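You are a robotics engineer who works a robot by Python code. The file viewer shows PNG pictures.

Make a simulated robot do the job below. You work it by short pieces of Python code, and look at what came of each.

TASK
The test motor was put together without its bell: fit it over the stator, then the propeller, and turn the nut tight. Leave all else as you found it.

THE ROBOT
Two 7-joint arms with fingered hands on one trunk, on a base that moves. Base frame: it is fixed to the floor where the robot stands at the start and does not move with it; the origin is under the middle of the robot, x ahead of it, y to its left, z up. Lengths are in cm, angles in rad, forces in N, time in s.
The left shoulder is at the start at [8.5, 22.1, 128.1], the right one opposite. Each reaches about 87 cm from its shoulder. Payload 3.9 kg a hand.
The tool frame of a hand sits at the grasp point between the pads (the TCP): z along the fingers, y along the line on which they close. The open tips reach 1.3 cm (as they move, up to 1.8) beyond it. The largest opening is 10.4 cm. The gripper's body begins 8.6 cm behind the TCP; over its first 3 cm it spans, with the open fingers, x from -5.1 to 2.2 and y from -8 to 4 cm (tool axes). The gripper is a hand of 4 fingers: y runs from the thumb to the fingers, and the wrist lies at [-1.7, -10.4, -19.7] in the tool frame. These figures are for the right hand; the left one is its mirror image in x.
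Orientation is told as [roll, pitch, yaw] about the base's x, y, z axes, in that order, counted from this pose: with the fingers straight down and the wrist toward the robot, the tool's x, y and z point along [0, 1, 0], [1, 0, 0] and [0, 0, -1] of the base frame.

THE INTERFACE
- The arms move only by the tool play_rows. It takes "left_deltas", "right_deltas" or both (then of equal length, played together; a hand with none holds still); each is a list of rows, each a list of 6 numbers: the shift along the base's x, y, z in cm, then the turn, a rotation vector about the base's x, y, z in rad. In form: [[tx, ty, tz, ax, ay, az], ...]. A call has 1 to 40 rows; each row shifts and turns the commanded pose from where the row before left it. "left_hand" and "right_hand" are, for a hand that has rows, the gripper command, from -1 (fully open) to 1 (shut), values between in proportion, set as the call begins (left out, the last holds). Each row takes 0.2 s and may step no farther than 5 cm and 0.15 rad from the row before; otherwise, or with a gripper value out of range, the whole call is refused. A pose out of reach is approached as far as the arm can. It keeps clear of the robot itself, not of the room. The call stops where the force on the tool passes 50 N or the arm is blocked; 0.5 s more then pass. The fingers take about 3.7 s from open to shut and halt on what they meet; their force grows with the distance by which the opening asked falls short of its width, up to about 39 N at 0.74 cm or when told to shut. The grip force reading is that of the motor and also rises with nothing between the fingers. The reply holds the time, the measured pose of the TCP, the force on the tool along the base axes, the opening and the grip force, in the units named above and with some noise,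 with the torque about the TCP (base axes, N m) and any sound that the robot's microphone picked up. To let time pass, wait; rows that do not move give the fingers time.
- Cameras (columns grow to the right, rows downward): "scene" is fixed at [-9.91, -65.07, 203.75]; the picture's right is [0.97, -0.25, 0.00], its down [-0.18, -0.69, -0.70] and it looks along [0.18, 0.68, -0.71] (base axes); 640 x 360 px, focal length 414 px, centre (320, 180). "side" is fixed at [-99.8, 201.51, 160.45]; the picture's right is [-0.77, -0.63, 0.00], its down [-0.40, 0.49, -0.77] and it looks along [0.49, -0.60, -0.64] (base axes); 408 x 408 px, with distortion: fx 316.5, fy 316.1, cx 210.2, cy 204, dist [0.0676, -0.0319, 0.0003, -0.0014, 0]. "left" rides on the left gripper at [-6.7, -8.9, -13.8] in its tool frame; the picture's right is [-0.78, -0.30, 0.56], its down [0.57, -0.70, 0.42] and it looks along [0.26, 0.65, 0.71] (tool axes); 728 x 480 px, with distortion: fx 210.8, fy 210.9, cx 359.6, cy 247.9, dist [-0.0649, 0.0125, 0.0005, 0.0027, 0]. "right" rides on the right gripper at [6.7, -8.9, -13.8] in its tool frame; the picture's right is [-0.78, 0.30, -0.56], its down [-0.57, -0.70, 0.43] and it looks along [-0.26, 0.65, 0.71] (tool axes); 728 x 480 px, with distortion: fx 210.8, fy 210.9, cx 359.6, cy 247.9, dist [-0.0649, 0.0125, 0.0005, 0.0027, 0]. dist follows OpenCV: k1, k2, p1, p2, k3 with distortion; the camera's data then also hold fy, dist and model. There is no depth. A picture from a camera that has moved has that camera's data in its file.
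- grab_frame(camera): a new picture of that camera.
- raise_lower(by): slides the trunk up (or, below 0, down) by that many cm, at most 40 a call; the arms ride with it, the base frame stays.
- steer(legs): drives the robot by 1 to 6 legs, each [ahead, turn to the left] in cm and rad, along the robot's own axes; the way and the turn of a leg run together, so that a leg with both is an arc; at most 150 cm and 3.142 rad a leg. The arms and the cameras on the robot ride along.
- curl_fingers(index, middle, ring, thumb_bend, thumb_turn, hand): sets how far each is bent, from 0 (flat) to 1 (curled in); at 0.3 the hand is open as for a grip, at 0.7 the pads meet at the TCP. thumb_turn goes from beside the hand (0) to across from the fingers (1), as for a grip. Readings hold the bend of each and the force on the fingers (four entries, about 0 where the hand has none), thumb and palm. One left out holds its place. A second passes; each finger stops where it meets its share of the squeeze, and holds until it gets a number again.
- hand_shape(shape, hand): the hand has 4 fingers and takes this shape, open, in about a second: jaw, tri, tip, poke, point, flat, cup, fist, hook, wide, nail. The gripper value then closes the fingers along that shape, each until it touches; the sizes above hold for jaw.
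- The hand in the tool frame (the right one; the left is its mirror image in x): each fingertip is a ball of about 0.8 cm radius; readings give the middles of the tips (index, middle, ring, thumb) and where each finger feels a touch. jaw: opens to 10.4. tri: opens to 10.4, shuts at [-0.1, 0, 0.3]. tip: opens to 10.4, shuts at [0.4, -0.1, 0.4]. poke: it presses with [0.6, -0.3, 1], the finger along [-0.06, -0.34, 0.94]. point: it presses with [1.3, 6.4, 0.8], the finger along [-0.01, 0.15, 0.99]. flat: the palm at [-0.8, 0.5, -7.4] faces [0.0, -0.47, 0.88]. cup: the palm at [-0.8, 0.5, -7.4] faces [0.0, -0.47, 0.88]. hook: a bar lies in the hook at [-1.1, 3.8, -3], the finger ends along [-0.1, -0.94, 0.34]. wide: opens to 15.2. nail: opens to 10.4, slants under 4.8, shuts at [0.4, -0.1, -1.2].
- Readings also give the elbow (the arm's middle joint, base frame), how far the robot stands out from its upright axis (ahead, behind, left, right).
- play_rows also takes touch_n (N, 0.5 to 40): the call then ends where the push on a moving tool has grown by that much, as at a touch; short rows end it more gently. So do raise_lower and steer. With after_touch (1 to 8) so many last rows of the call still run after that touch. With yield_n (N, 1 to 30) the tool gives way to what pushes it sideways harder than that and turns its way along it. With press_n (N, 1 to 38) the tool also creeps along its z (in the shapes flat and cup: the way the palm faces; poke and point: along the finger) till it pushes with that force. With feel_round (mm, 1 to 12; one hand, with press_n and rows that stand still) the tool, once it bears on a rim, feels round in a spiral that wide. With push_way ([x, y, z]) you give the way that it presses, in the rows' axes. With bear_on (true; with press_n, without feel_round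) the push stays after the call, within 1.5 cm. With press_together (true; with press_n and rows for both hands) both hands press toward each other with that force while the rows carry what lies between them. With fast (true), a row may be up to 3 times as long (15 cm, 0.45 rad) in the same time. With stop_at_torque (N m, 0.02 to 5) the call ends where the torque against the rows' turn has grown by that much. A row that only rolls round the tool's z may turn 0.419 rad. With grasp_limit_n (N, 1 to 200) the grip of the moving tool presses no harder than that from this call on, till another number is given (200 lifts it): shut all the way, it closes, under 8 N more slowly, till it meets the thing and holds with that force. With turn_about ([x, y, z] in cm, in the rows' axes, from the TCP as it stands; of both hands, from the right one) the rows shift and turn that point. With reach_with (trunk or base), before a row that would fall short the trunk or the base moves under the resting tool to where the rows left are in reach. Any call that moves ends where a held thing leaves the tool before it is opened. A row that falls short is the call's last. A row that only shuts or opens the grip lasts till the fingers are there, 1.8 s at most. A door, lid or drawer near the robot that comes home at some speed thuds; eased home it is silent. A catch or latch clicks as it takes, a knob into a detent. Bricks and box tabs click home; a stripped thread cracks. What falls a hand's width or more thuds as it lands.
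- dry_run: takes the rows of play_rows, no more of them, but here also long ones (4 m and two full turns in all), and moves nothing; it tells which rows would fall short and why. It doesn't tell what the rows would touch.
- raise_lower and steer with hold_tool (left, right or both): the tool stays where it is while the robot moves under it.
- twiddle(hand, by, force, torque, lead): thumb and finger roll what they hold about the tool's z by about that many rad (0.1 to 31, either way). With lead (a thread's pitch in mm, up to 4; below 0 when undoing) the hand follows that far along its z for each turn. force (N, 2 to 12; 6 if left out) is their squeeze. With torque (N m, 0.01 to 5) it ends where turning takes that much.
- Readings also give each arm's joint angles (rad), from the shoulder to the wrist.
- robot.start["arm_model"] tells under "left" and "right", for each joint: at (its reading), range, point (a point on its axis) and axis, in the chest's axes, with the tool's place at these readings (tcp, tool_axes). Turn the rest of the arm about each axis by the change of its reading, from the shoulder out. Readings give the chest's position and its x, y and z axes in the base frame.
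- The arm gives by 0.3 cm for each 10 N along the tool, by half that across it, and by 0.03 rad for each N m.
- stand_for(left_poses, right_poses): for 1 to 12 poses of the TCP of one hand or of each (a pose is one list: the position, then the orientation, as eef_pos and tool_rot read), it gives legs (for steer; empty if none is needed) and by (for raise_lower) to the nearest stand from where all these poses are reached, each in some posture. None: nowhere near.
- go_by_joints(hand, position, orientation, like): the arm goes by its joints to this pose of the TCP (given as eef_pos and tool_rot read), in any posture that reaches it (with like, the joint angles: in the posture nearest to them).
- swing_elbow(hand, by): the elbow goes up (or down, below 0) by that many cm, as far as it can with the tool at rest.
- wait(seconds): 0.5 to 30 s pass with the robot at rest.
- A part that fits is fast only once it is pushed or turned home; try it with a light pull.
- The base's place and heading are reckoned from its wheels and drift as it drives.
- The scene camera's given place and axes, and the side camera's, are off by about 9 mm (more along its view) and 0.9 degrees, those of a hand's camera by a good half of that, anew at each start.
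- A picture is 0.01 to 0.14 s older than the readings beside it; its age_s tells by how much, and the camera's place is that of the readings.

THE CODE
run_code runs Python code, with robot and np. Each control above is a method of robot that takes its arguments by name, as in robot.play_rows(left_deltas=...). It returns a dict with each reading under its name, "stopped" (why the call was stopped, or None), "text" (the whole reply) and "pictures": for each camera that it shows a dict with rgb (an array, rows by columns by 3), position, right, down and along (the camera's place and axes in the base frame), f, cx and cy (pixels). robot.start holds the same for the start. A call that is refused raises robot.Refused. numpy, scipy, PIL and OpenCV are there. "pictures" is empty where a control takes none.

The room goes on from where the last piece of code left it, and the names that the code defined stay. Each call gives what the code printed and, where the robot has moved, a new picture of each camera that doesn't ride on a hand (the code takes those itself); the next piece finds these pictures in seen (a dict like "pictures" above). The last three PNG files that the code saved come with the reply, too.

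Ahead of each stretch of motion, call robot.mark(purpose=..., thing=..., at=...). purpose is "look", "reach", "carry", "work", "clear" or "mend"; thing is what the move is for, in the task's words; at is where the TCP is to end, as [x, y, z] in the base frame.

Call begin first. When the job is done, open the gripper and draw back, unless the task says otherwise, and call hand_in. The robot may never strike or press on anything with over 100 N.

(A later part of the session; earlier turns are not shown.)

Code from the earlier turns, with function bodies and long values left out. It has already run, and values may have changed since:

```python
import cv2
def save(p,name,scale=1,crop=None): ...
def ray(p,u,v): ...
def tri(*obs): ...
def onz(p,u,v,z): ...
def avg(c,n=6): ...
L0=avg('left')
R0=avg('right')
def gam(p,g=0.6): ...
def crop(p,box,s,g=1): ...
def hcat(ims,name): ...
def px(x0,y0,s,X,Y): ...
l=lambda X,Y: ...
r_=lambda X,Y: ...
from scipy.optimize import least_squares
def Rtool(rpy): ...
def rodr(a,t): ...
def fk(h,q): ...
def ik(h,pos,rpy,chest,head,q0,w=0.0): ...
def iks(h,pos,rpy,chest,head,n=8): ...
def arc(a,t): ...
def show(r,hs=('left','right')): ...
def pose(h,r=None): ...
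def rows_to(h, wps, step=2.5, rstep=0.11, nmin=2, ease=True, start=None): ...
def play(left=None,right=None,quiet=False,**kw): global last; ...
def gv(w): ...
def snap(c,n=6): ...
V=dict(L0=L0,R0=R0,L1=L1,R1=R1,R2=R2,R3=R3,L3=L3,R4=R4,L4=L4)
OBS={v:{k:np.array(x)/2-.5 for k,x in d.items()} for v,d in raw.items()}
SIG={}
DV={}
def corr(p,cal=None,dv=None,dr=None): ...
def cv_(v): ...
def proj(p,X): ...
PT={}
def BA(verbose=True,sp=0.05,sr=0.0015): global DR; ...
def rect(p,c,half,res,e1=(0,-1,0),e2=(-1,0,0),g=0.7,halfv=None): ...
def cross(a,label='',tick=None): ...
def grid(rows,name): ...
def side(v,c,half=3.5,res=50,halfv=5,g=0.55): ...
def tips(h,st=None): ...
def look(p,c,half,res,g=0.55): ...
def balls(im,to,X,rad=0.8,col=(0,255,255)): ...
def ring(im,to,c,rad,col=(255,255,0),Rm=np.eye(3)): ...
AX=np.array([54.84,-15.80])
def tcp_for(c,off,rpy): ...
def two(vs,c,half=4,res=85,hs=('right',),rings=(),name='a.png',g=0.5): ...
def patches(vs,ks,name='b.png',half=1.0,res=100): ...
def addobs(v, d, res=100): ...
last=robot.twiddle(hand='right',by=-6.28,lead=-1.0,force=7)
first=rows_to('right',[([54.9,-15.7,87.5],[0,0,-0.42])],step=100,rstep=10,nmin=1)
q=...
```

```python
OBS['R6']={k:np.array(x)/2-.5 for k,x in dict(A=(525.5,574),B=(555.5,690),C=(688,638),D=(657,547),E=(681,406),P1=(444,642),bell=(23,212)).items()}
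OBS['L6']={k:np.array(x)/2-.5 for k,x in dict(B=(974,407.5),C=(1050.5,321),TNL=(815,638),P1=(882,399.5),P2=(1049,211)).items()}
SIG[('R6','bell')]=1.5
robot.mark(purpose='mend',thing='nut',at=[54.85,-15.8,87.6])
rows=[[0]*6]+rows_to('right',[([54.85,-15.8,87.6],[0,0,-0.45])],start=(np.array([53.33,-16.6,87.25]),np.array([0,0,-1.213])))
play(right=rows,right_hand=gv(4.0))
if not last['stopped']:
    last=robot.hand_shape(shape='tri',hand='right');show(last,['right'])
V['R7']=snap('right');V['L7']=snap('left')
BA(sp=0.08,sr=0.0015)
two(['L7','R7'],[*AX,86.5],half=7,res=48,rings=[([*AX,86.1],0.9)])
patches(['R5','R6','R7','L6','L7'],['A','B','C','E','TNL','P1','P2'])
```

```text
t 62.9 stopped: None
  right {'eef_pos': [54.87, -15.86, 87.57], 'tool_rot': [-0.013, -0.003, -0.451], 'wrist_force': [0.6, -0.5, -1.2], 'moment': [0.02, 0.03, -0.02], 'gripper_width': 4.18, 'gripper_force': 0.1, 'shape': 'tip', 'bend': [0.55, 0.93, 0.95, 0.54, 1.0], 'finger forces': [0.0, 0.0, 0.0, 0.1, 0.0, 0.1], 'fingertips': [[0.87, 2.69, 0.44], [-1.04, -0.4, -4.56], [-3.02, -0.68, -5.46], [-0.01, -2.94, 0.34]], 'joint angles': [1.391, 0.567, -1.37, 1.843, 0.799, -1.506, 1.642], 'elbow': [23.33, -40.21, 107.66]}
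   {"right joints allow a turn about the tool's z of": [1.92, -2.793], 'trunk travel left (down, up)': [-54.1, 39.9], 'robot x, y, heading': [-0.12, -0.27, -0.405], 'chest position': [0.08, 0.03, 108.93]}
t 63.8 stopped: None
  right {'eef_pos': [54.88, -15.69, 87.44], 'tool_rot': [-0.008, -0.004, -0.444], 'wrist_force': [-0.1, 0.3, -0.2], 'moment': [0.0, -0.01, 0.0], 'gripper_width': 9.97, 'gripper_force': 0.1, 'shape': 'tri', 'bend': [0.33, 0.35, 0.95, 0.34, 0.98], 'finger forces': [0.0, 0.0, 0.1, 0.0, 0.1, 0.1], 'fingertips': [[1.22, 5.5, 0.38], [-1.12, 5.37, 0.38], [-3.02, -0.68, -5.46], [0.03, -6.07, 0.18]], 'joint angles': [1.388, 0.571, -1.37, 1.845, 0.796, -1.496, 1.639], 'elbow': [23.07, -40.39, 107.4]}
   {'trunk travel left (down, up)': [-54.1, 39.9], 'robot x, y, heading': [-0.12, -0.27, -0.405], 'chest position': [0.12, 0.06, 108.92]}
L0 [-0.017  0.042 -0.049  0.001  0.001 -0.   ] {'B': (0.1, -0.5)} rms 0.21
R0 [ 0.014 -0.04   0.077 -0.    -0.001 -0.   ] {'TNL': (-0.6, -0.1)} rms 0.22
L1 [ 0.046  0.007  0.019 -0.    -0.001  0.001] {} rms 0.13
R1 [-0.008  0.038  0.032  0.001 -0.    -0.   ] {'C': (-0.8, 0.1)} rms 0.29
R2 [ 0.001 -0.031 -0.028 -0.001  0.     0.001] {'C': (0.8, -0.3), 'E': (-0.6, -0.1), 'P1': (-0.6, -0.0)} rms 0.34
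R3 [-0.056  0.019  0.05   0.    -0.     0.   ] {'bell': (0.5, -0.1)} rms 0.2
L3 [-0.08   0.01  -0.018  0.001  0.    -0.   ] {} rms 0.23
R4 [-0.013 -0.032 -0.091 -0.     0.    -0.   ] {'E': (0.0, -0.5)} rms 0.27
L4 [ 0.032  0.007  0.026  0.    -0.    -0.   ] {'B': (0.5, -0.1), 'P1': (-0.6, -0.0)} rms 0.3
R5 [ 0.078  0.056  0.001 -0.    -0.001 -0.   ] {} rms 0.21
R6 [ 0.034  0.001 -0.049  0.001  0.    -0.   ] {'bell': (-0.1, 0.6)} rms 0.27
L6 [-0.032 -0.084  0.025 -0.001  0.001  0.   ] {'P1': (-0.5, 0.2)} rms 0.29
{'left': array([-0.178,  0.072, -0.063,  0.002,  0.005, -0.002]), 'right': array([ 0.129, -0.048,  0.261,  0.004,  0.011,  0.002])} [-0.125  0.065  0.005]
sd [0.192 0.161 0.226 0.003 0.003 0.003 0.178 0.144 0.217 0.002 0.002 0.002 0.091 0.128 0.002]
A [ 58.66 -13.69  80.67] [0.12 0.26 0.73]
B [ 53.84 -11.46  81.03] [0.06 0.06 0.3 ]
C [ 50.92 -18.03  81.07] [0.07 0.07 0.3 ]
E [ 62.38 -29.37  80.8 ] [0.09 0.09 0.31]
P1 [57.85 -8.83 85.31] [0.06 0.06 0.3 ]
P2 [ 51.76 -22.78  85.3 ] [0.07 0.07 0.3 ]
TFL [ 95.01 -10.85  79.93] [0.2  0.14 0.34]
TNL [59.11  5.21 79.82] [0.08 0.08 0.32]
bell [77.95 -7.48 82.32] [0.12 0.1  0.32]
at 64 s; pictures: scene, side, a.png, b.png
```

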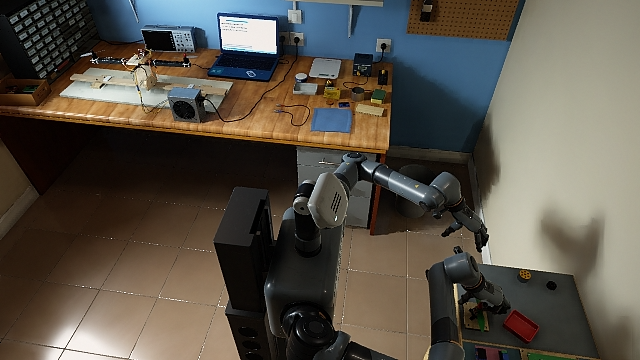

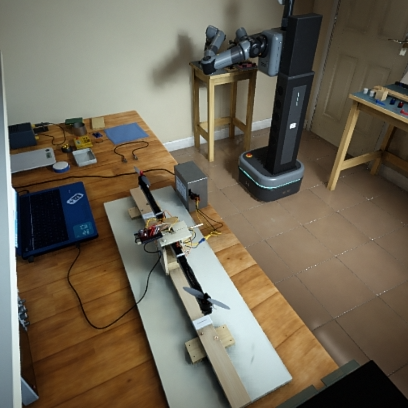

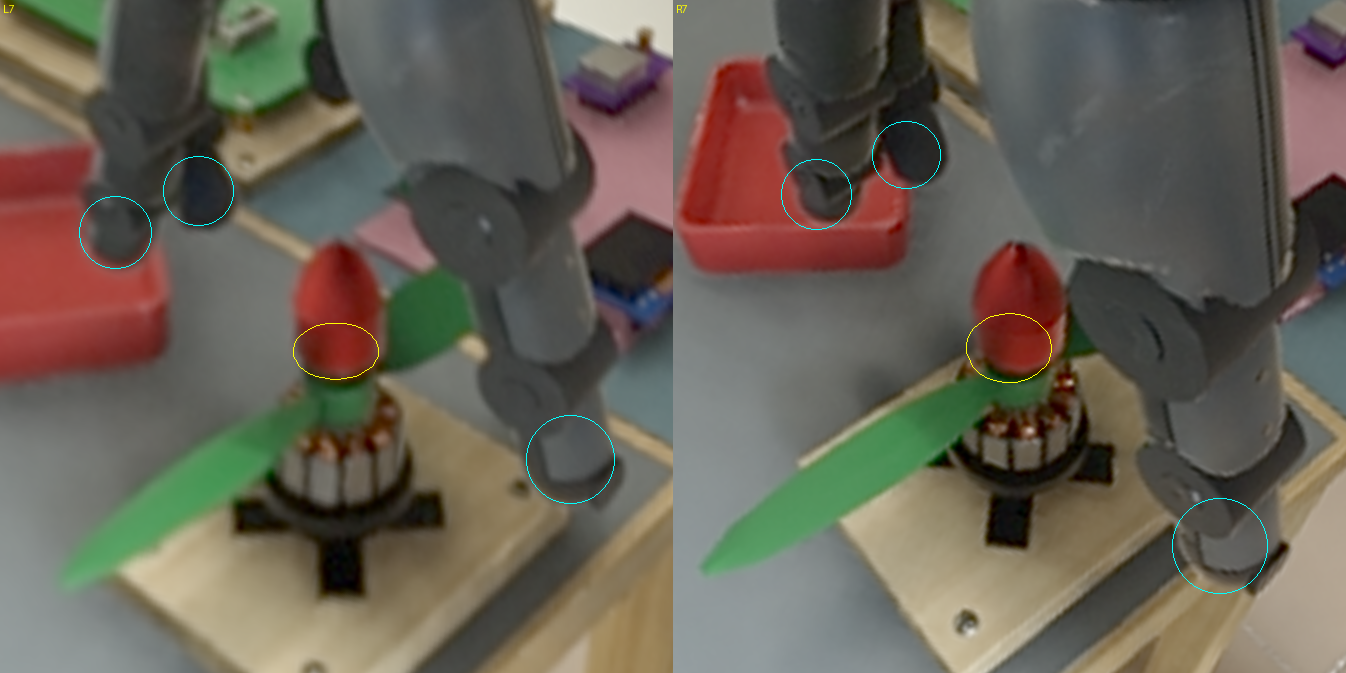

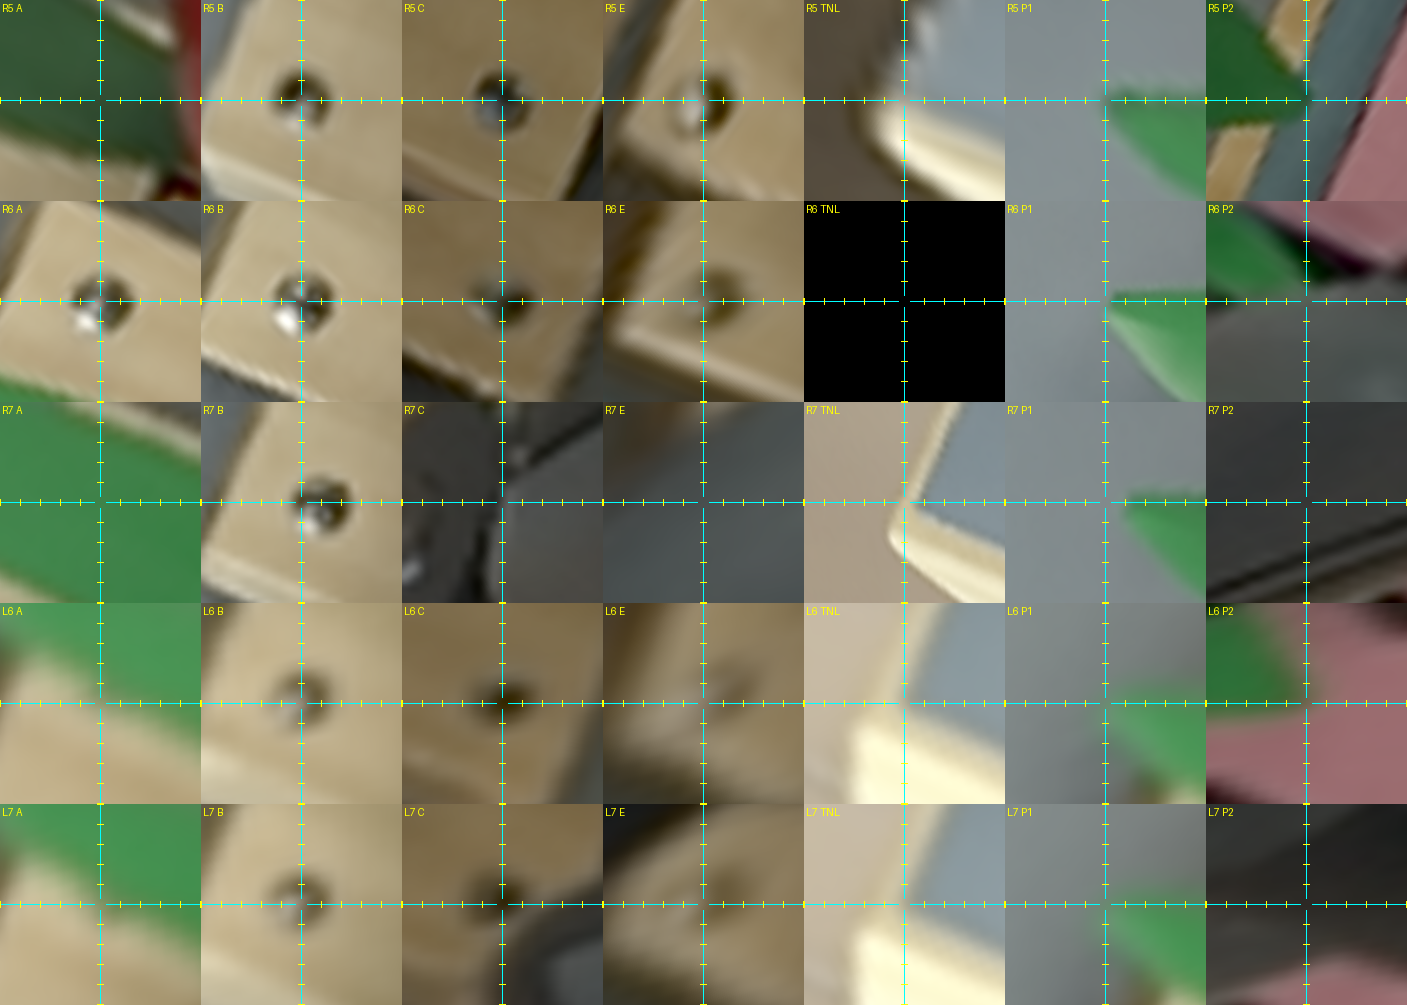

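```python
addobs('R7',dict(B=(20,4),TNL=(12,6),P1=(18,2)))
addobs('L7',dict(B=(-1,-3),TNL=(0,-2),P1=(-1,-2)))
AX=np.array([54.80,-15.82])
robot.mark(purpose='reach',thing='nut',at=[54.88,-15.8,87.3])
play(right=[[0.01,-0.015,-0.1,0.005,0.0015,0]]*2+[[0]*6]*15,right_hand=1,grasp_limit_n=14)
V['R8']=snap('right');V['L8']=snap('left')
two(['L8','R8'],[*AX,86.5],rings=[([*AX,86.1],0.9)])
print(tips('right'),np.linalg.norm(tips('right')[:,:2]-AX,axis=1))
```

```text
t 67.7 stopped: None
Traceback (most recent call last):
  File "code19", line 6, in <module>
    play(right=[[0.01,-0.015,-0.1,0.005,0.0015,0]]*2+[[0]*6]*15,right_hand=1,grasp_limit_n=14)
    ~~~~^^^^^^^^^^^^^^^^^^^^^^^^^^^^^^^^^^^^^^^^^^^^^^^^^^^^^^^^^^^^^^^^^^^^^^^^^^^^^^^^^^^^^^
  File "code10", line 26, in play
    if not quiet: show(last,[h for h,x in(('left',left),('right',right)) if x is not None])
                  ~~~~^^^^^^^^^^^^^^^^^^^^^^^^^^^^^^^^^^^^^^^^^^^^^^^^^^^^^^^^^^^^^^^^^^^^^
  File "code7", line 6, in show
    print(' ',h,{k[len(h)+1:]:np.array(v).tolist() for k,v in r.items() if k.startswith(h+'_')})
                              ~~~~~~~~^^^
ValueError: setting an array element with a sequence. The requested array has an inhomogeneous shape after 1 dimensions. The detected shape was (4,) + inhomogeneous part.
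at 68 s; pictures: scene, side
```

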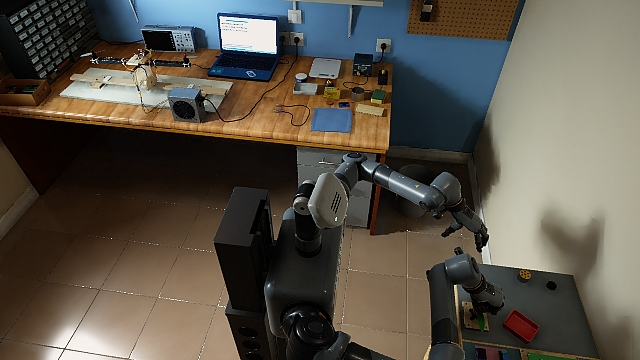

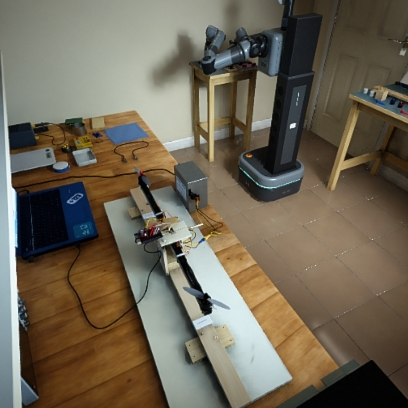

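```python
def show(r,hs=('left','right')):
    print('t',r['t'],'stopped:',r['stopped'])
    for h in hs:
        print(' ',h,{k[len(h)+1:]:(v.tolist() if isinstance(v,np.ndarray) else v) for k,v in r.items() if k.startswith(h+'_') and k[len(h)+1:] not in('bend','elbow','shape')})
    o={k:v for k,v in r.items() if not k.startswith(('left','right','trunk','robot x','chest')) and k not in('text','pictures','t','stopped','stands out')}
    if o:print('  ',o)
print(last['text'])
V['R8']=snap('right');V['L8']=snap('left')
two(['L8','R8'],[*AX,86.5],rings=[([*AX,86.1],0.9)])
print(tips('right'),np.linalg.norm(tips('right')[:,:2]-AX,axis=1))
```

```text
t: 67.7
left_eef_pos: [58.69, 4.73, 92.02]
left_tool_rot: [-0.001, 0.002, -0.704]
left_wrist_force: [0.3, 0.4, 1.1]
left_mean force: [0.13, 0.02, -0.13]
left_moment: [0.05, 0.02, 0.02]
left_gripper_width: 10.35
left_gripper_force: 0.0
left_shape: jaw
left_bend: [0.3, 0.3, 0.3, 0.3, 0.98]
left_finger forces: [0.0, 0.1, 0.0, 0.0, 0.0, 0.0]
left_fingertips: [[-1.24, 5.82, 0.27], [1.12, 5.93, 0.41], [3.51, 5.93, -0.01], [-0.05, -5.9, 0.02]]
left_joint angles: [0.201, 1.248, -0.077, 2.293, 1.107, -1.297, 0.503]
left_elbow: [32.19, 39.96, 100.37]
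right_eef_pos: [54.87, -15.92, 87.33]
right_tool_rot: [0.001, 0.004, -0.445]
right_wrist_force: [1.7, -0.2, -0.4]
right_mean force: [0.38, -0.22, 0.1]
right_moment: [0.0, -0.06, 0.01]
right_gripper_width: 0.78
right_gripper_force: 14.3
right_shape: tri
right_bend: [0.66, 0.7, 0.97, 0.64, 1.0]
right_finger forces: [9.2, 5.7, 0.0, 0.0, 12.6, 0.0]
right_fingertips: [[0.81, 1.02, 0.47], [-1.14, 0.84, 0.32], [-3.03, -0.71, -5.7], [0.01, -1.63, 0.24]]
right_touch: [[0.6, 0.55, 0.47], [-0.62, 0.58, 0.21], -, [0.04, -0.92, 0.34]]
right_joint angles: [1.381, 0.574, -1.367, 1.845, 0.799, -1.487, 1.637]
right_elbow: [22.64, -40.67, 107.36]
right joints allow a turn about the tool's z of: [1.92, -2.793]
trunk travel left (down, up): [-54.1, 39.9]
robot x, y, heading: [-0.12, -0.27, -0.405]
stands out: [61.7, 24.3, 57.2, 33.6]
chest position: [0.11, 0.03, 108.92]
chest axes: [[0.9176, -0.3975, -0.0004], [0.3975, 0.9176, -0.0001], [0.0004, -0.0001, 1.0]]
[[ 56.138 -15.627  86.857]
 [ 55.136 -17.31   87.006]
 [ 52.943 -18.364  93.03 ]
 [ 53.402 -15.209  87.097]] [1.352 1.527 3.15  1.526]
at 68 s; pictures: a.png
```

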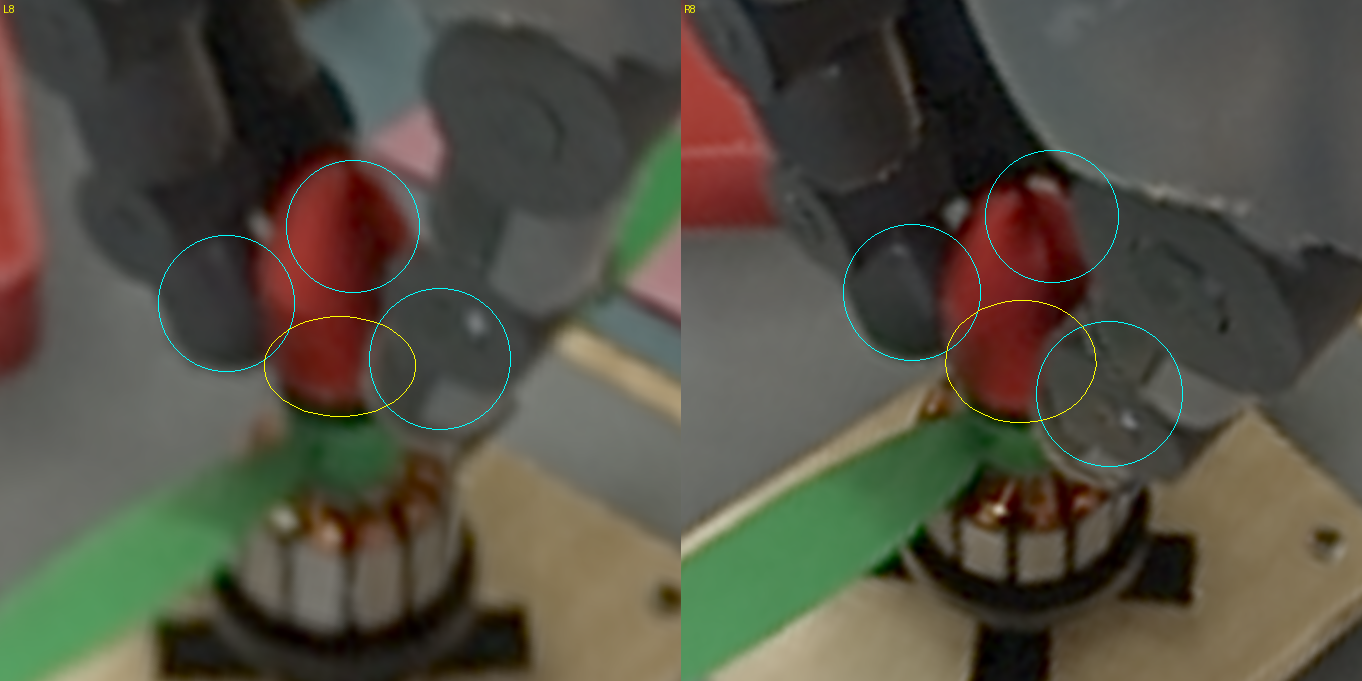

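```python
def gray(a): return a.mean(2).astype(np.float32)
def hp(a,s):
    g=np.log(gray(a)+10);return cv2.GaussianBlur(g,(0,0),s/6)-cv2.GaussianBlur(g,(0,0),s)
def auto(v,ks=('A','B','C','D','E','TNL','TFL'),thr=0.75,verbose=True):
    p=cv_(v);d={};res=50
    for k in ks:
        if k not in PT: continue
        X=PT[k];uv=proj(p,X)[0]
        if (X-p['position'])@p['along']<3 or not(6<uv[0]<722 and 6<uv[1]<474):continue
        dr=lambda w:(X-cv_(w)['position'])/np.linalg.norm(X-cv_(w)['position'])
        refs=sorted([w for w in OBS if k in OBS[w] and w!=v and w not in AUTO],key=lambda w:np.linalg.norm(dr(w)-dr(v))+0.004*np.linalg.norm(cv_(w)['position']-p['position']))[:2]
        out=[]
        for w in refs:
            T=hp(rect(cv_(w),X,1.6,res),25)[30:-30,30:-30];I=hp(rect(p,X,1.6,res),25)[5:-5,5:-5]
            m=cv2.matchTemplate(I,T,cv2.TM_CCOEFF_NORMED);j,i=np.unravel_index(m.argmax(),m.shape)
            if m.max()>thr and 0<i<50 and 0<j<50: out.append((i-25,j-25,m.max()))
        if out:d[k]=np.mean(out,0)
    if verbose:print(v,{k:x.round(2).tolist() for k,x in d.items()})
    addobs(v,{k:x[:2] for k,x in d.items()},res);AUTO.add(v);loc(v)
def loc(v):
    kk=[k for k in OBS[v] if k in PT]
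    if not kk:return
    f=lambda dv:np.r_[dv/np.r_[[.08]*3,[.0012]*3],((proj(corr(V[v],None,dv),[PT[k] for k in kk])-np.array([OBS[v][k] for k in kk]))/0.3).ravel()]
    DV[v]=least_squares(f,np.zeros(6),x_scale='jac',loss='soft_l1',f_scale=2).x
AUTO=set()
PT['A']=onz(cv_('R6'),*OBS['R6']['A'],81.05);PT['D']=onz(cv_('R6'),*OBS['R6']['D'],81.05);print(PT['A'],PT['D'],sum(PT[k] for k in 'ABCD')/4)
loc('L7');loc('R7')
for v in ['L5','L8','R8']: auto(v);print(DV[v])
grid([[cross(side(v,[*AX,86],1.8,90,4),v,45) for v in ['L5','L6','L7','L8']]],'b.png')
```

```text
[ 58.61 -13.56  81.05] [ 55.71 -20.12  81.05] [ 54.769 -15.791  81.05 ]
L5 {'B': [-1.0, 1.0, 0.99], 'C': [-1.5, -0.5, 0.98], 'TNL': [-1.5, 1.0, 1.0]}
[ 0.008 -0.016  0.009 -0.    -0.    -0.   ]
L8 {'B': [4.5, 0.0, 0.99], 'C': [6.5, 0.0, 0.91], 'TNL': [-0.5, -1.5, 0.99]}
[ 0.019  0.002 -0.094  0.    -0.     0.   ]
R8 {'B': [3.5, -2.5, 0.99], 'C': [3.5, -3.5, 0.94], 'TNL': [4.0, -1.0, 0.88], 'TFL': [3.0, 9.0, 0.95]}
[-0.06   0.064  0.017  0.    -0.001 -0.   ]
at 68 s; pictures: b.png
```

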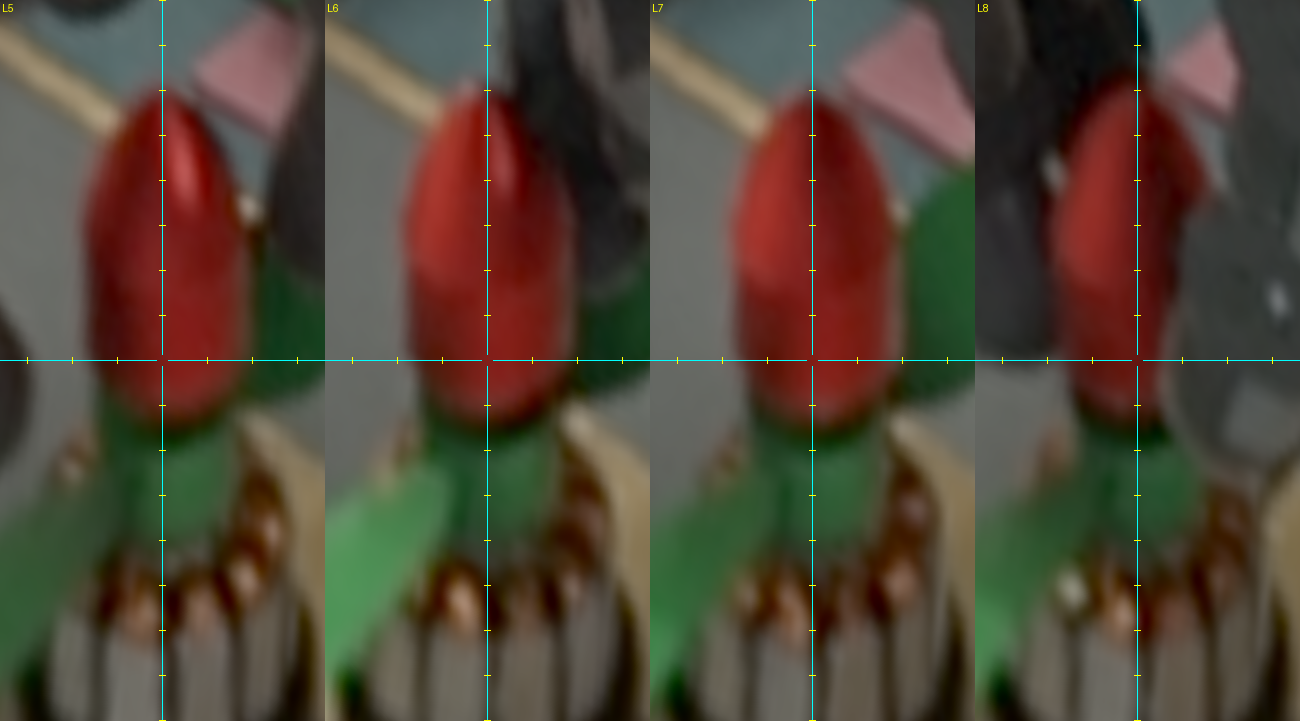

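```python
robot.mark(purpose='work',thing='nut',at=[54.87,-15.85,88.2])
play(right=[[0,0,0.08,0,0,0]]*8+[[0]*6]*2,touch_n=3)
V['R9']=snap('right');V['L9']=snap('left');auto('L9');auto('R9')
two(['L9','R9'],[*AX,86.5],rings=[([*AX,86.1],0.9)])
grid([[cross(side(v,[*AX,86],1.8,90,4),v,45) for v in ['L5','L7','L8','L9']]],'b.png')
```

```text
t 68.9 stopped: stopped in row 4 (right hand): the force on the tool changed by as much as was asked; the commanded pose now lies on the row's line, as far along as the tool got
  right {'eef_pos': [54.84, -15.91, 87.32], 'tool_rot': [0.001, 0.004, -0.445], 'wrist_force': [0.5, -1.0, 0.9], 'moment': [0.0, -0.06, 0.0], 'gripper_width': 0.78, 'gripper_force': 14.3, 'finger forces': [9.6, 6.5, 0.0, 0.0, 12.7, 0.1], 'fingertips': [[0.81, 1.07, 0.4], [-1.06, 0.79, 0.38], [-2.99, -0.52, -6.34], [0.01, -1.63, 0.24]], 'touch': [[0.68, 0.78, 0.57], [-0.59, 0.57, 0.4], None, [0.03, -1.01, 0.33]], 'joint angles': [1.379, 0.574, -1.365, 1.847, 0.798, -1.489, 1.637]}
   {'stopped in row 4 (right hand)': "the force on the tool changed by as much as was asked; the commanded pose now lies on the row's line, as far along as the tool got"}
L9 {'B': [-1.5, 0.0, 0.99], 'C': [-3.5, -2.5, 0.89], 'TNL': [-2.5, -3.0, 0.99]}
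R9 {'B': [3.5, -2.5, 0.98], 'C': [2.0, -2.0, 0.93], 'TNL': [4.5, 0.0, 0.88], 'TFL': [3.5, 9.0, 0.95]}
at 69 s; pictures: scene, side, a.png, b.png
```

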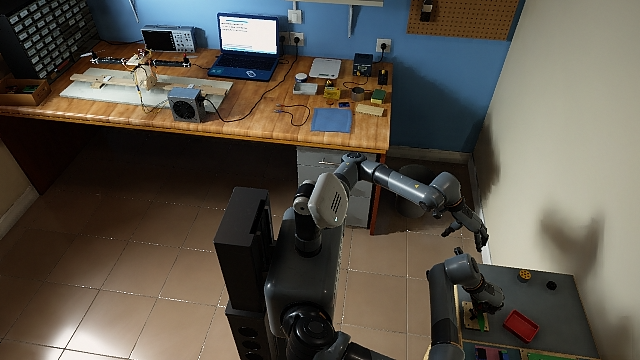

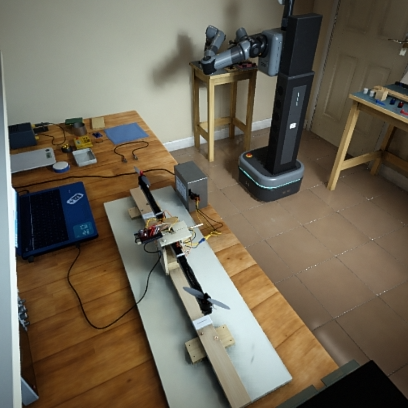

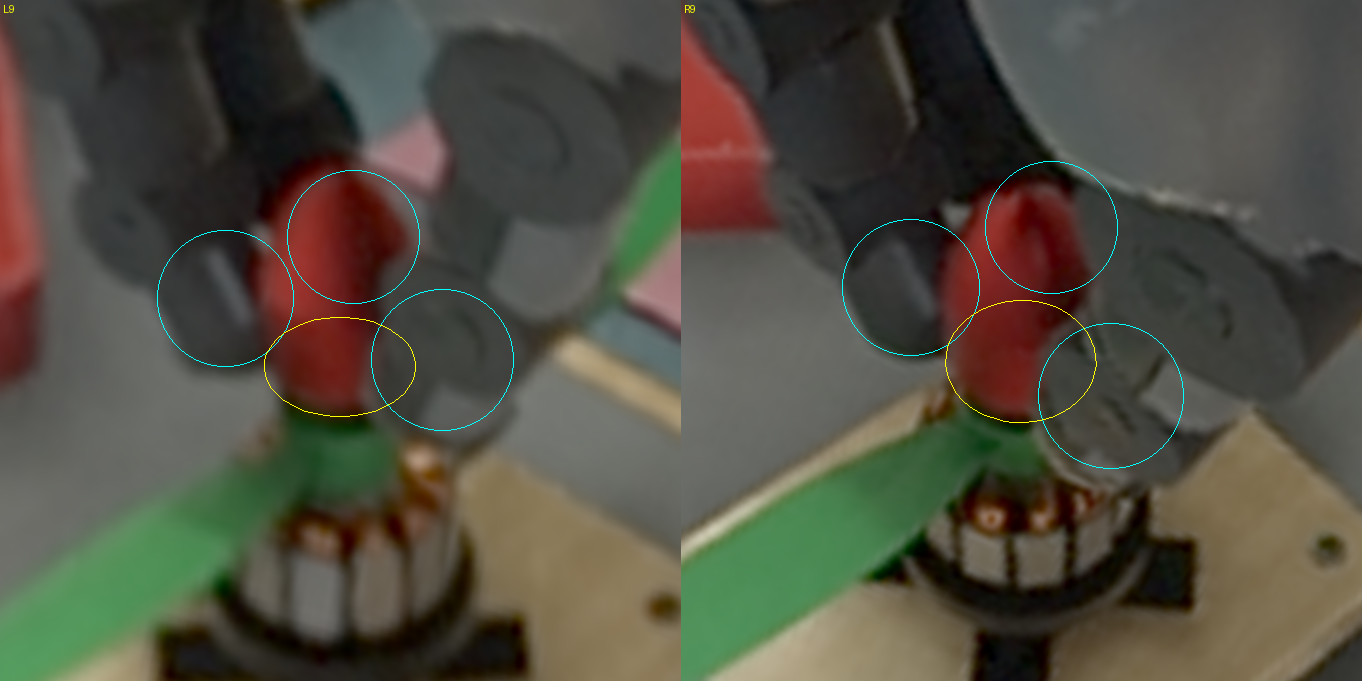

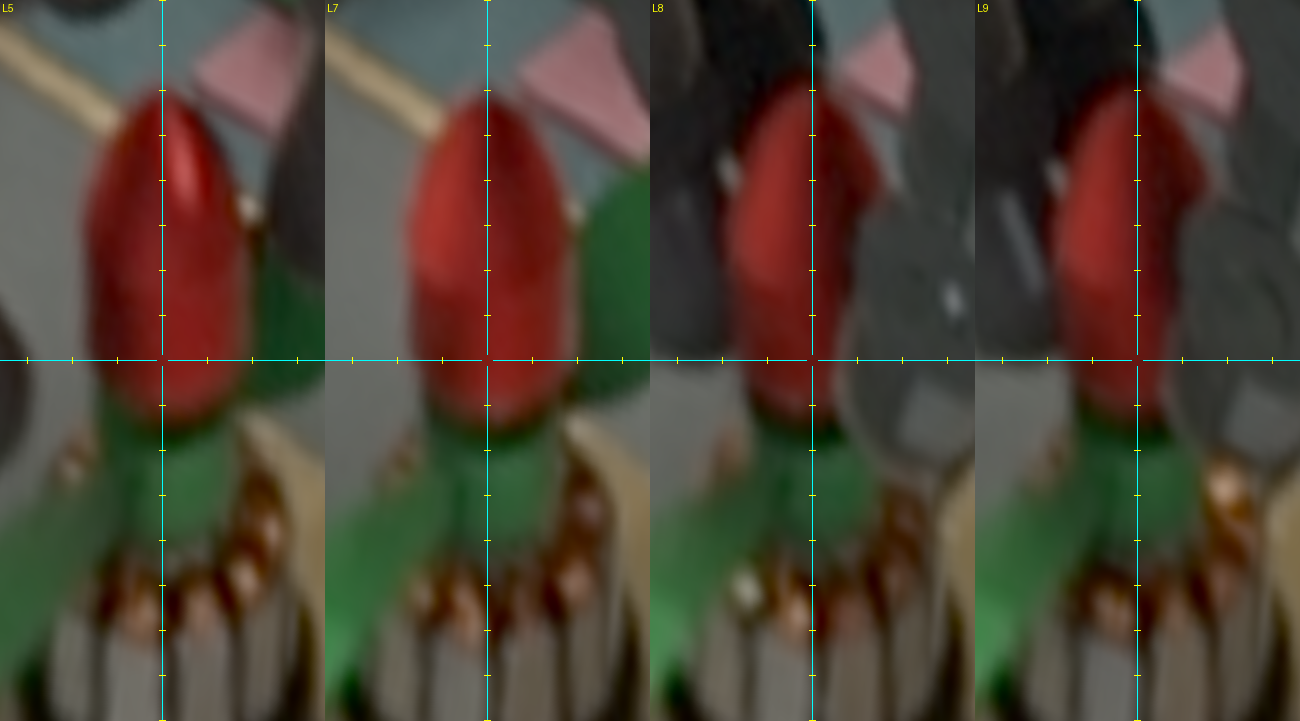

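```python
def turn_rows(a,dz=0,mx=0.149):
    n=int(np.ceil(abs(a)/mx))+1
    w=np.ones(n);w[0]=w[-1]=0.5;w/=w.sum()
    return [[0,0,dz*x,0,0,a*x] for x in w]
robot.mark(purpose='work',thing='nut',at=[54.85,-15.85,87.4])
play(right=turn_rows(2.3,0.08)+[[0]*6]*3,stop_at_torque=0.3)
V['R10']=snap('right');V['L10']=snap('left');auto('L10');auto('R10')
two(['L10','R10'],[*AX,86.5],rings=[([*AX,86.1],0.9)])
grid([[cross(side(v,[*AX,86],1.8,90,4),v,45) for v in ['L5','L7','L9','L10']]],'b.png')
save(V['R10'],'r.png',2)
```

```text
t 73.0 stopped: None
  right {'eef_pos': [54.72, -15.77, 87.33], 'tool_rot': [0.0, -0.007, 1.862], 'wrist_force': [-3.4, 1.0, -2.9], 'mean force': [-3.23, 1.35, -2.81], 'moment': [0.0, 0.04, -0.01], 'gripper_width': 0.7, 'gripper_force': 14.3, 'finger forces': [12.5, 9.5, 0.0, 0.0, 11.3, 0.0], 'fingertips': [[0.77, 1.16, 0.49], [-1.06, 0.79, 0.38], [-2.97, -0.41, -6.5], [-0.03, -1.46, 0.18]], 'touch': [[0.44, 0.67, 0.59], [-0.72, 0.42, 0.4], None, [0.03, -0.91, 0.2]], 'joint angles': [1.395, 0.38, -1.049, 1.093, 1.979, -1.522, -1.316]}
L10 {'B': [-3.5, 1.0, 0.97], 'C': [-1.5, -2.5, 0.93], 'TNL': [-1.5, -3.5, 0.99]}
R10 {'C': [-1.5, -2.5, 0.86]}
at 73 s; pictures: scene, side, a.png, b.png, r.png
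```

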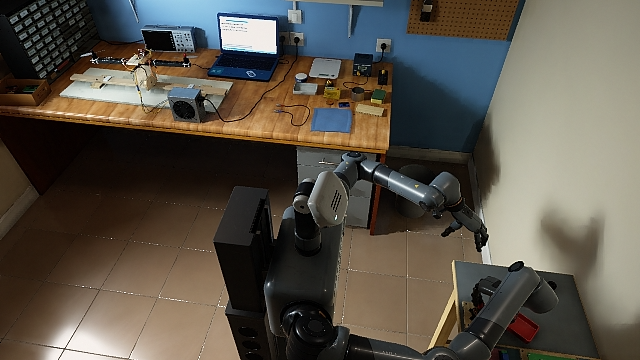

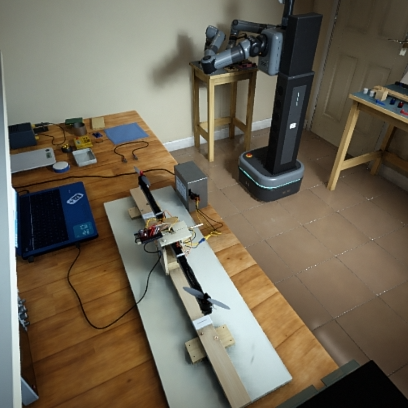

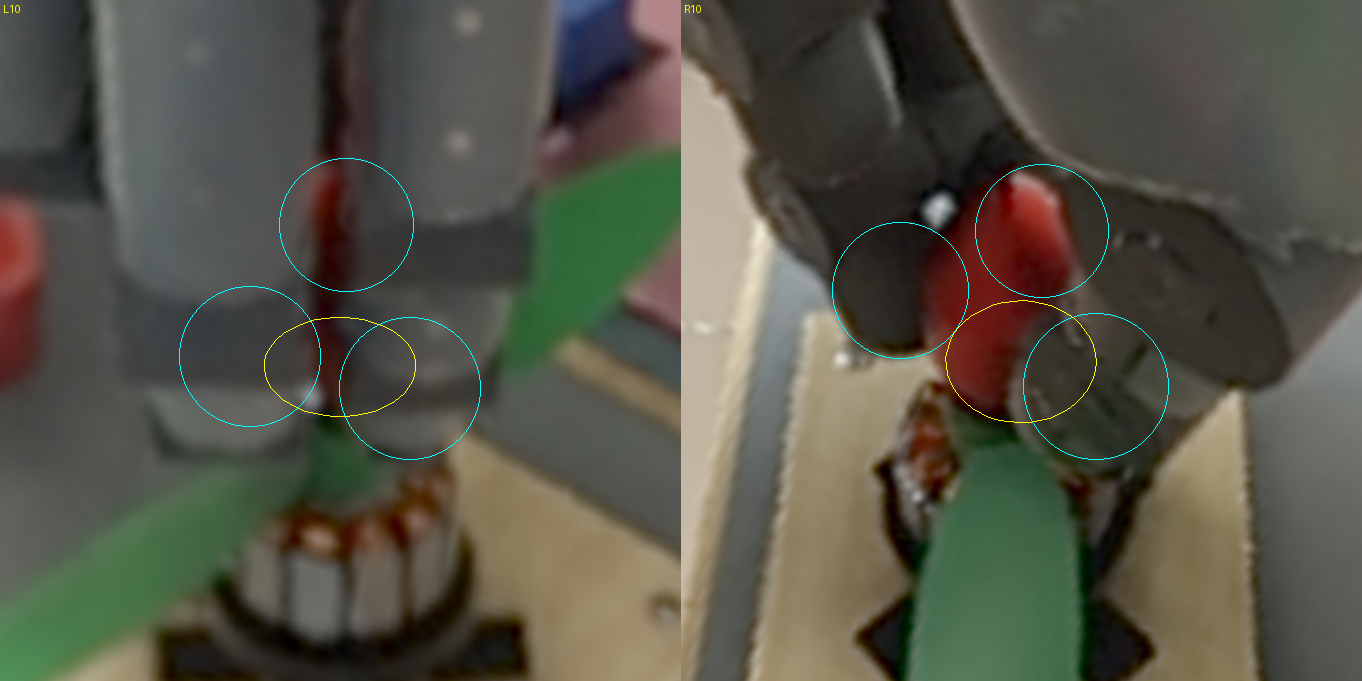

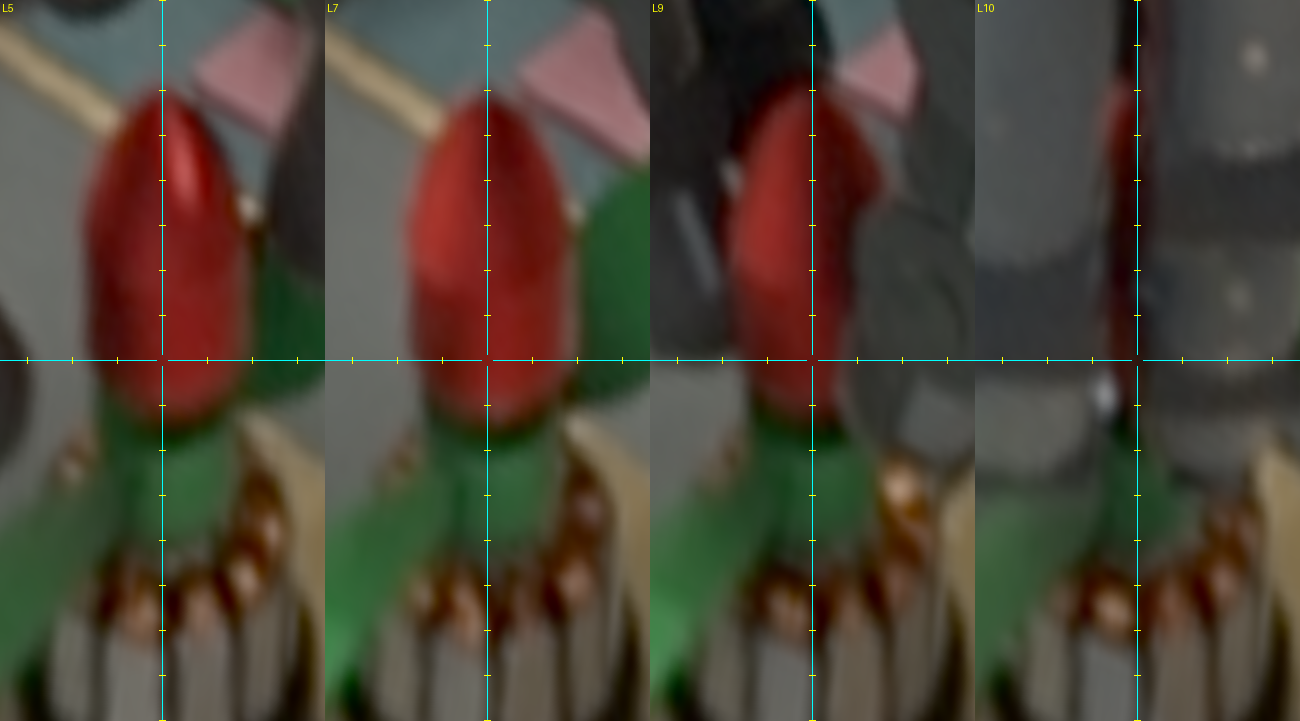

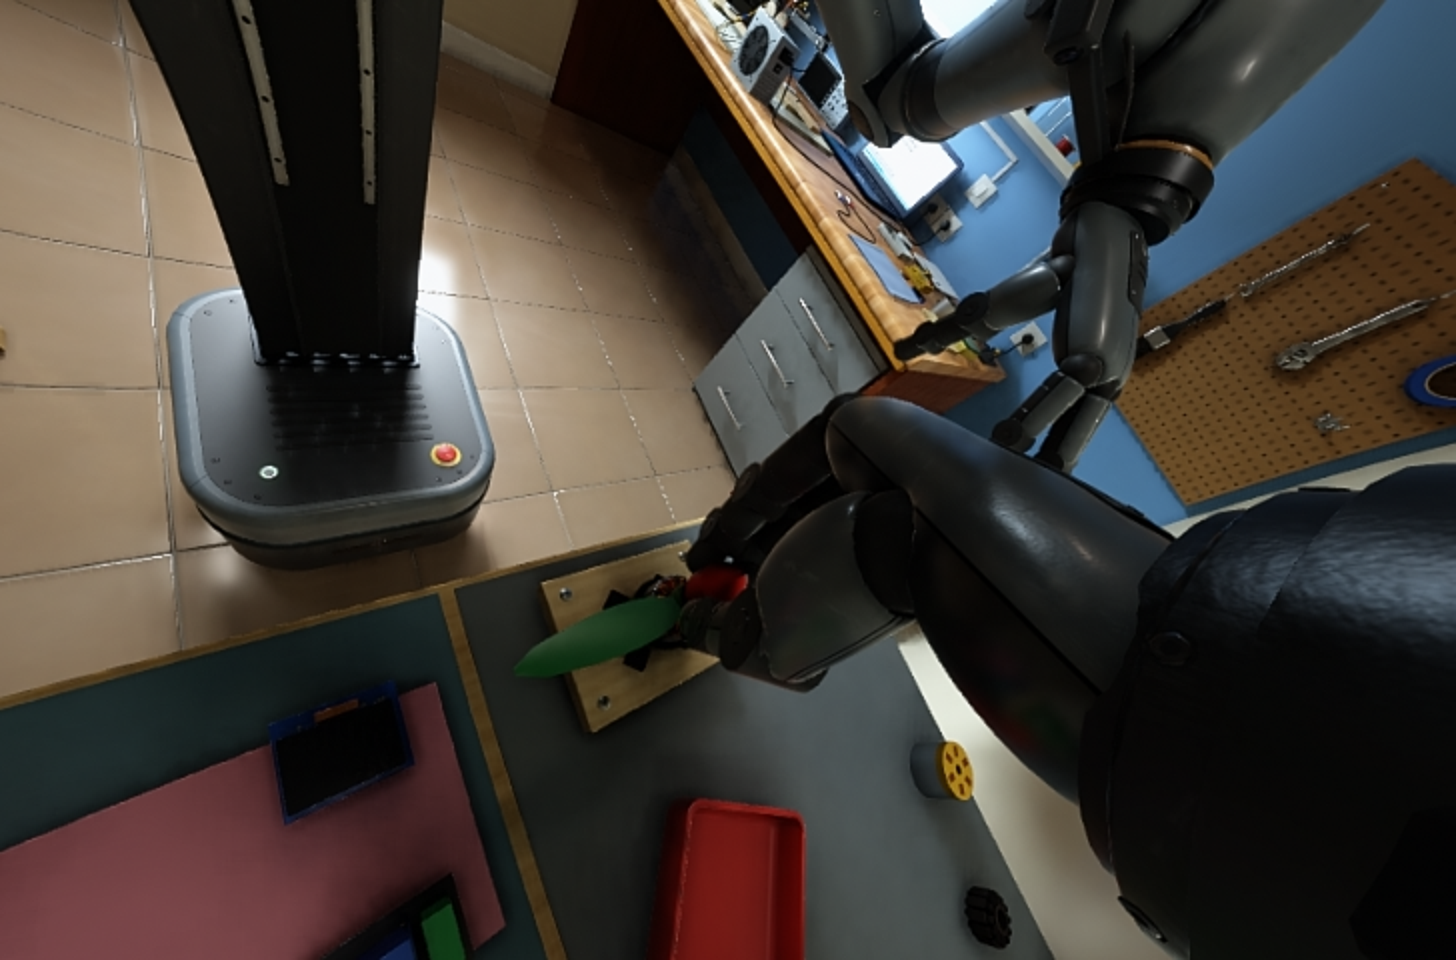

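```python
OBS['R10'].update({k:np.array(x)/2-.5 for k,x in dict(C=(565.5,595),D=(603.5,702),P2=(514,673),bell=(959,770)).items()});AUTO.discard('R10')
def brief(h='right'):
    r=last;print(r['t'],r['stopped'],{k:r.get(h+'_'+k) for k in['eef_pos','tool_rot','mean force','moment','gripper_width','finger forces']},{k:v for k,v in r.items() if 'sound' in k or 'heard' in k})
Z=[[0]*6]
play(right=Z+turn_rows(-2.3,-0.04,0.25),right_hand=gv(2.6),quiet=True);brief()
V['R11']=snap('right');V['L11']=snap('left');auto('L11');auto('R11')
play(right=Z*4,right_hand=1,quiet=True);brief()
play(right=turn_rows(2.3,0.06)+Z*3,stop_at_torque=0.3,quiet=True);brief()
grid([[cross(side(v,[*AX,86],1.8,90,4),v,45) for v in ['L5','L7','L11','R7','R11']]],'b.png')
```

```text
77.1 None {'eef_pos': [54.93, -16.02, 87.46], 'tool_rot': [-0.003, 0.004, -0.449], 'mean force': None, 'moment': [-0.01, 0.0, -0.02], 'gripper_width': 2.68, 'finger forces': [0.1, 0.0, 0.0, 0.0, 0.0, 0.0]} {}
L11 {'B': [-1.5, 0.0, 0.99], 'C': [-2.5, -3.5, 0.91], 'TNL': [-2.5, -3.0, 1.0]}
R11 {'B': [4.5, 4.5, 0.98], 'C': [2.0, 3.5, 0.9], 'TNL': [4.0, 6.0, 0.97], 'TFL': [0.5, 13.0, 0.94]}
79.3 None {'eef_pos': [54.92, -15.98, 87.42], 'tool_rot': [-0.005, 0.003, -0.446], 'mean force': [0.42, 0.07, -0.09], 'moment': [0.0, 0.01, 0.06], 'gripper_width': 1.02, 'finger forces': [5.0, 4.3, 0.1, 0.0, 8.1, 0.0]} {}
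83.8 None {'eef_pos': [54.78, -15.76, 87.71], 'tool_rot': [0.0, -0.001, 1.855], 'mean force': [0.39, 2.42, 0.38], 'moment': [0.05, -0.01, -0.02], 'gripper_width': 0.92, 'finger forces': [7.7, 7.8, 0.1, 0.1, 11.4, 0.0]} {}
at 84 s; pictures: scene, side, b.png
```

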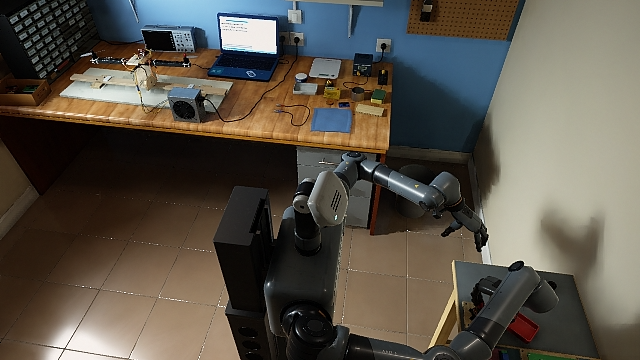

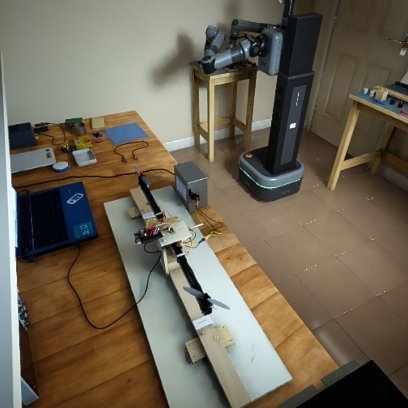

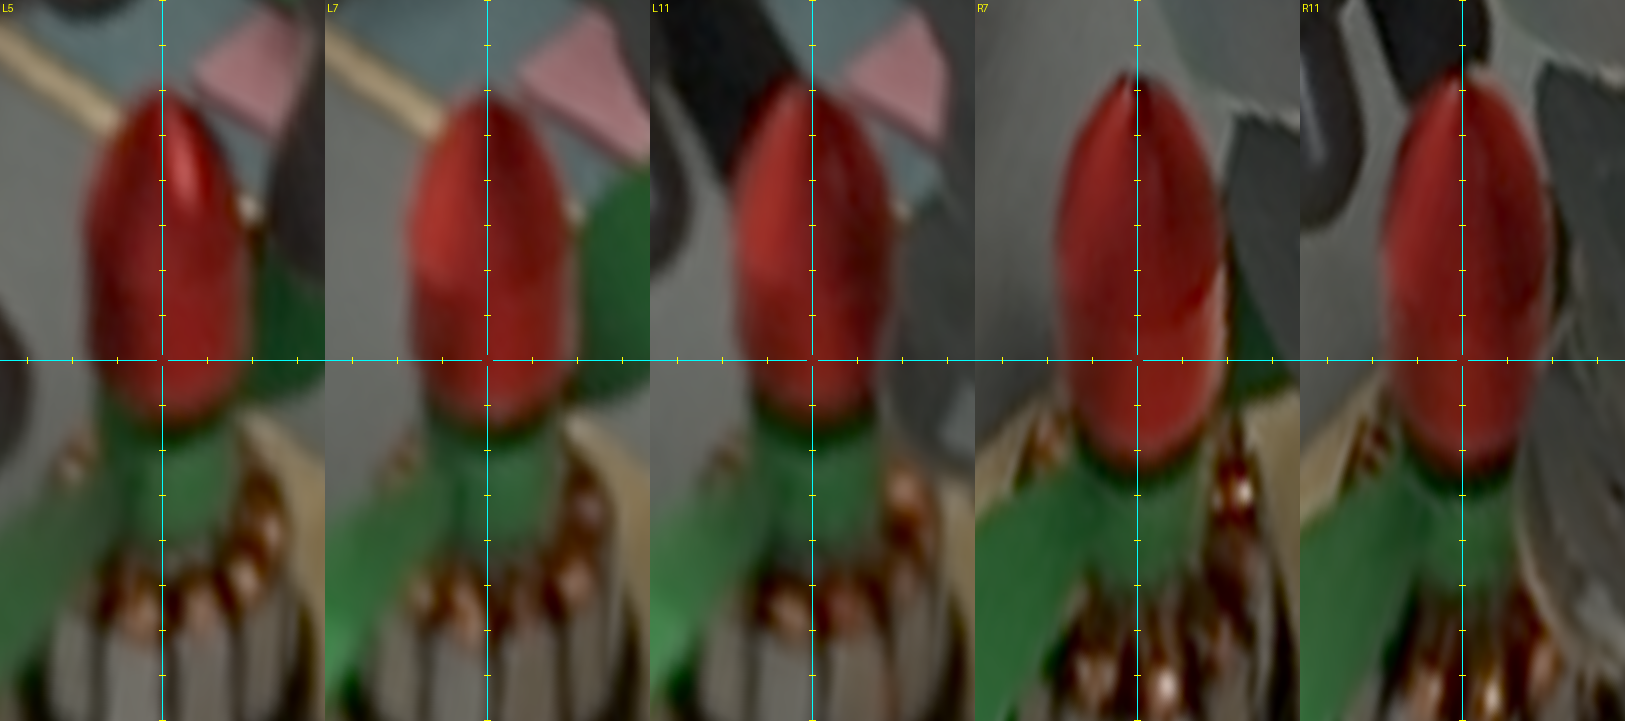

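```python
play(right=[[0,0.04,0.07,0,0,0]]*2+Z*3,quiet=True);brief()
fz=last['right_mean force'][2]
if fz<-1.5:
    play(right=Z+turn_rows(-2.3,-0.15,0.25),right_hand=gv(2.6),quiet=True);brief()
    V['R12']=snap('right');V['L12']=snap('left');auto('L12');auto('R12')
    play(right=Z*5,right_hand=1,quiet=True);brief()
    play(right=turn_rows(2.3,0.2)+Z*3,stop_at_torque=0.3,quiet=True);brief()
    grid([[cross(side(v,[*AX,86],1.5,90,4),v,45) for v in ['L7','L11','L12','R7','R11','R12']]],'b.png')
```

```text
85.7 None {'eef_pos': [54.77, -15.73, 87.58], 'tool_rot': [0.0, -0.001, 1.855], 'mean force': [-0.06, 1.21, -0.84], 'moment': [0.03, 0.04, -0.01], 'gripper_width': 0.86, 'finger forces': [6.1, 5.1, 0.1, 0.0, 7.6, 0.0]} {}
at 86 s; pictures: scene, side
```

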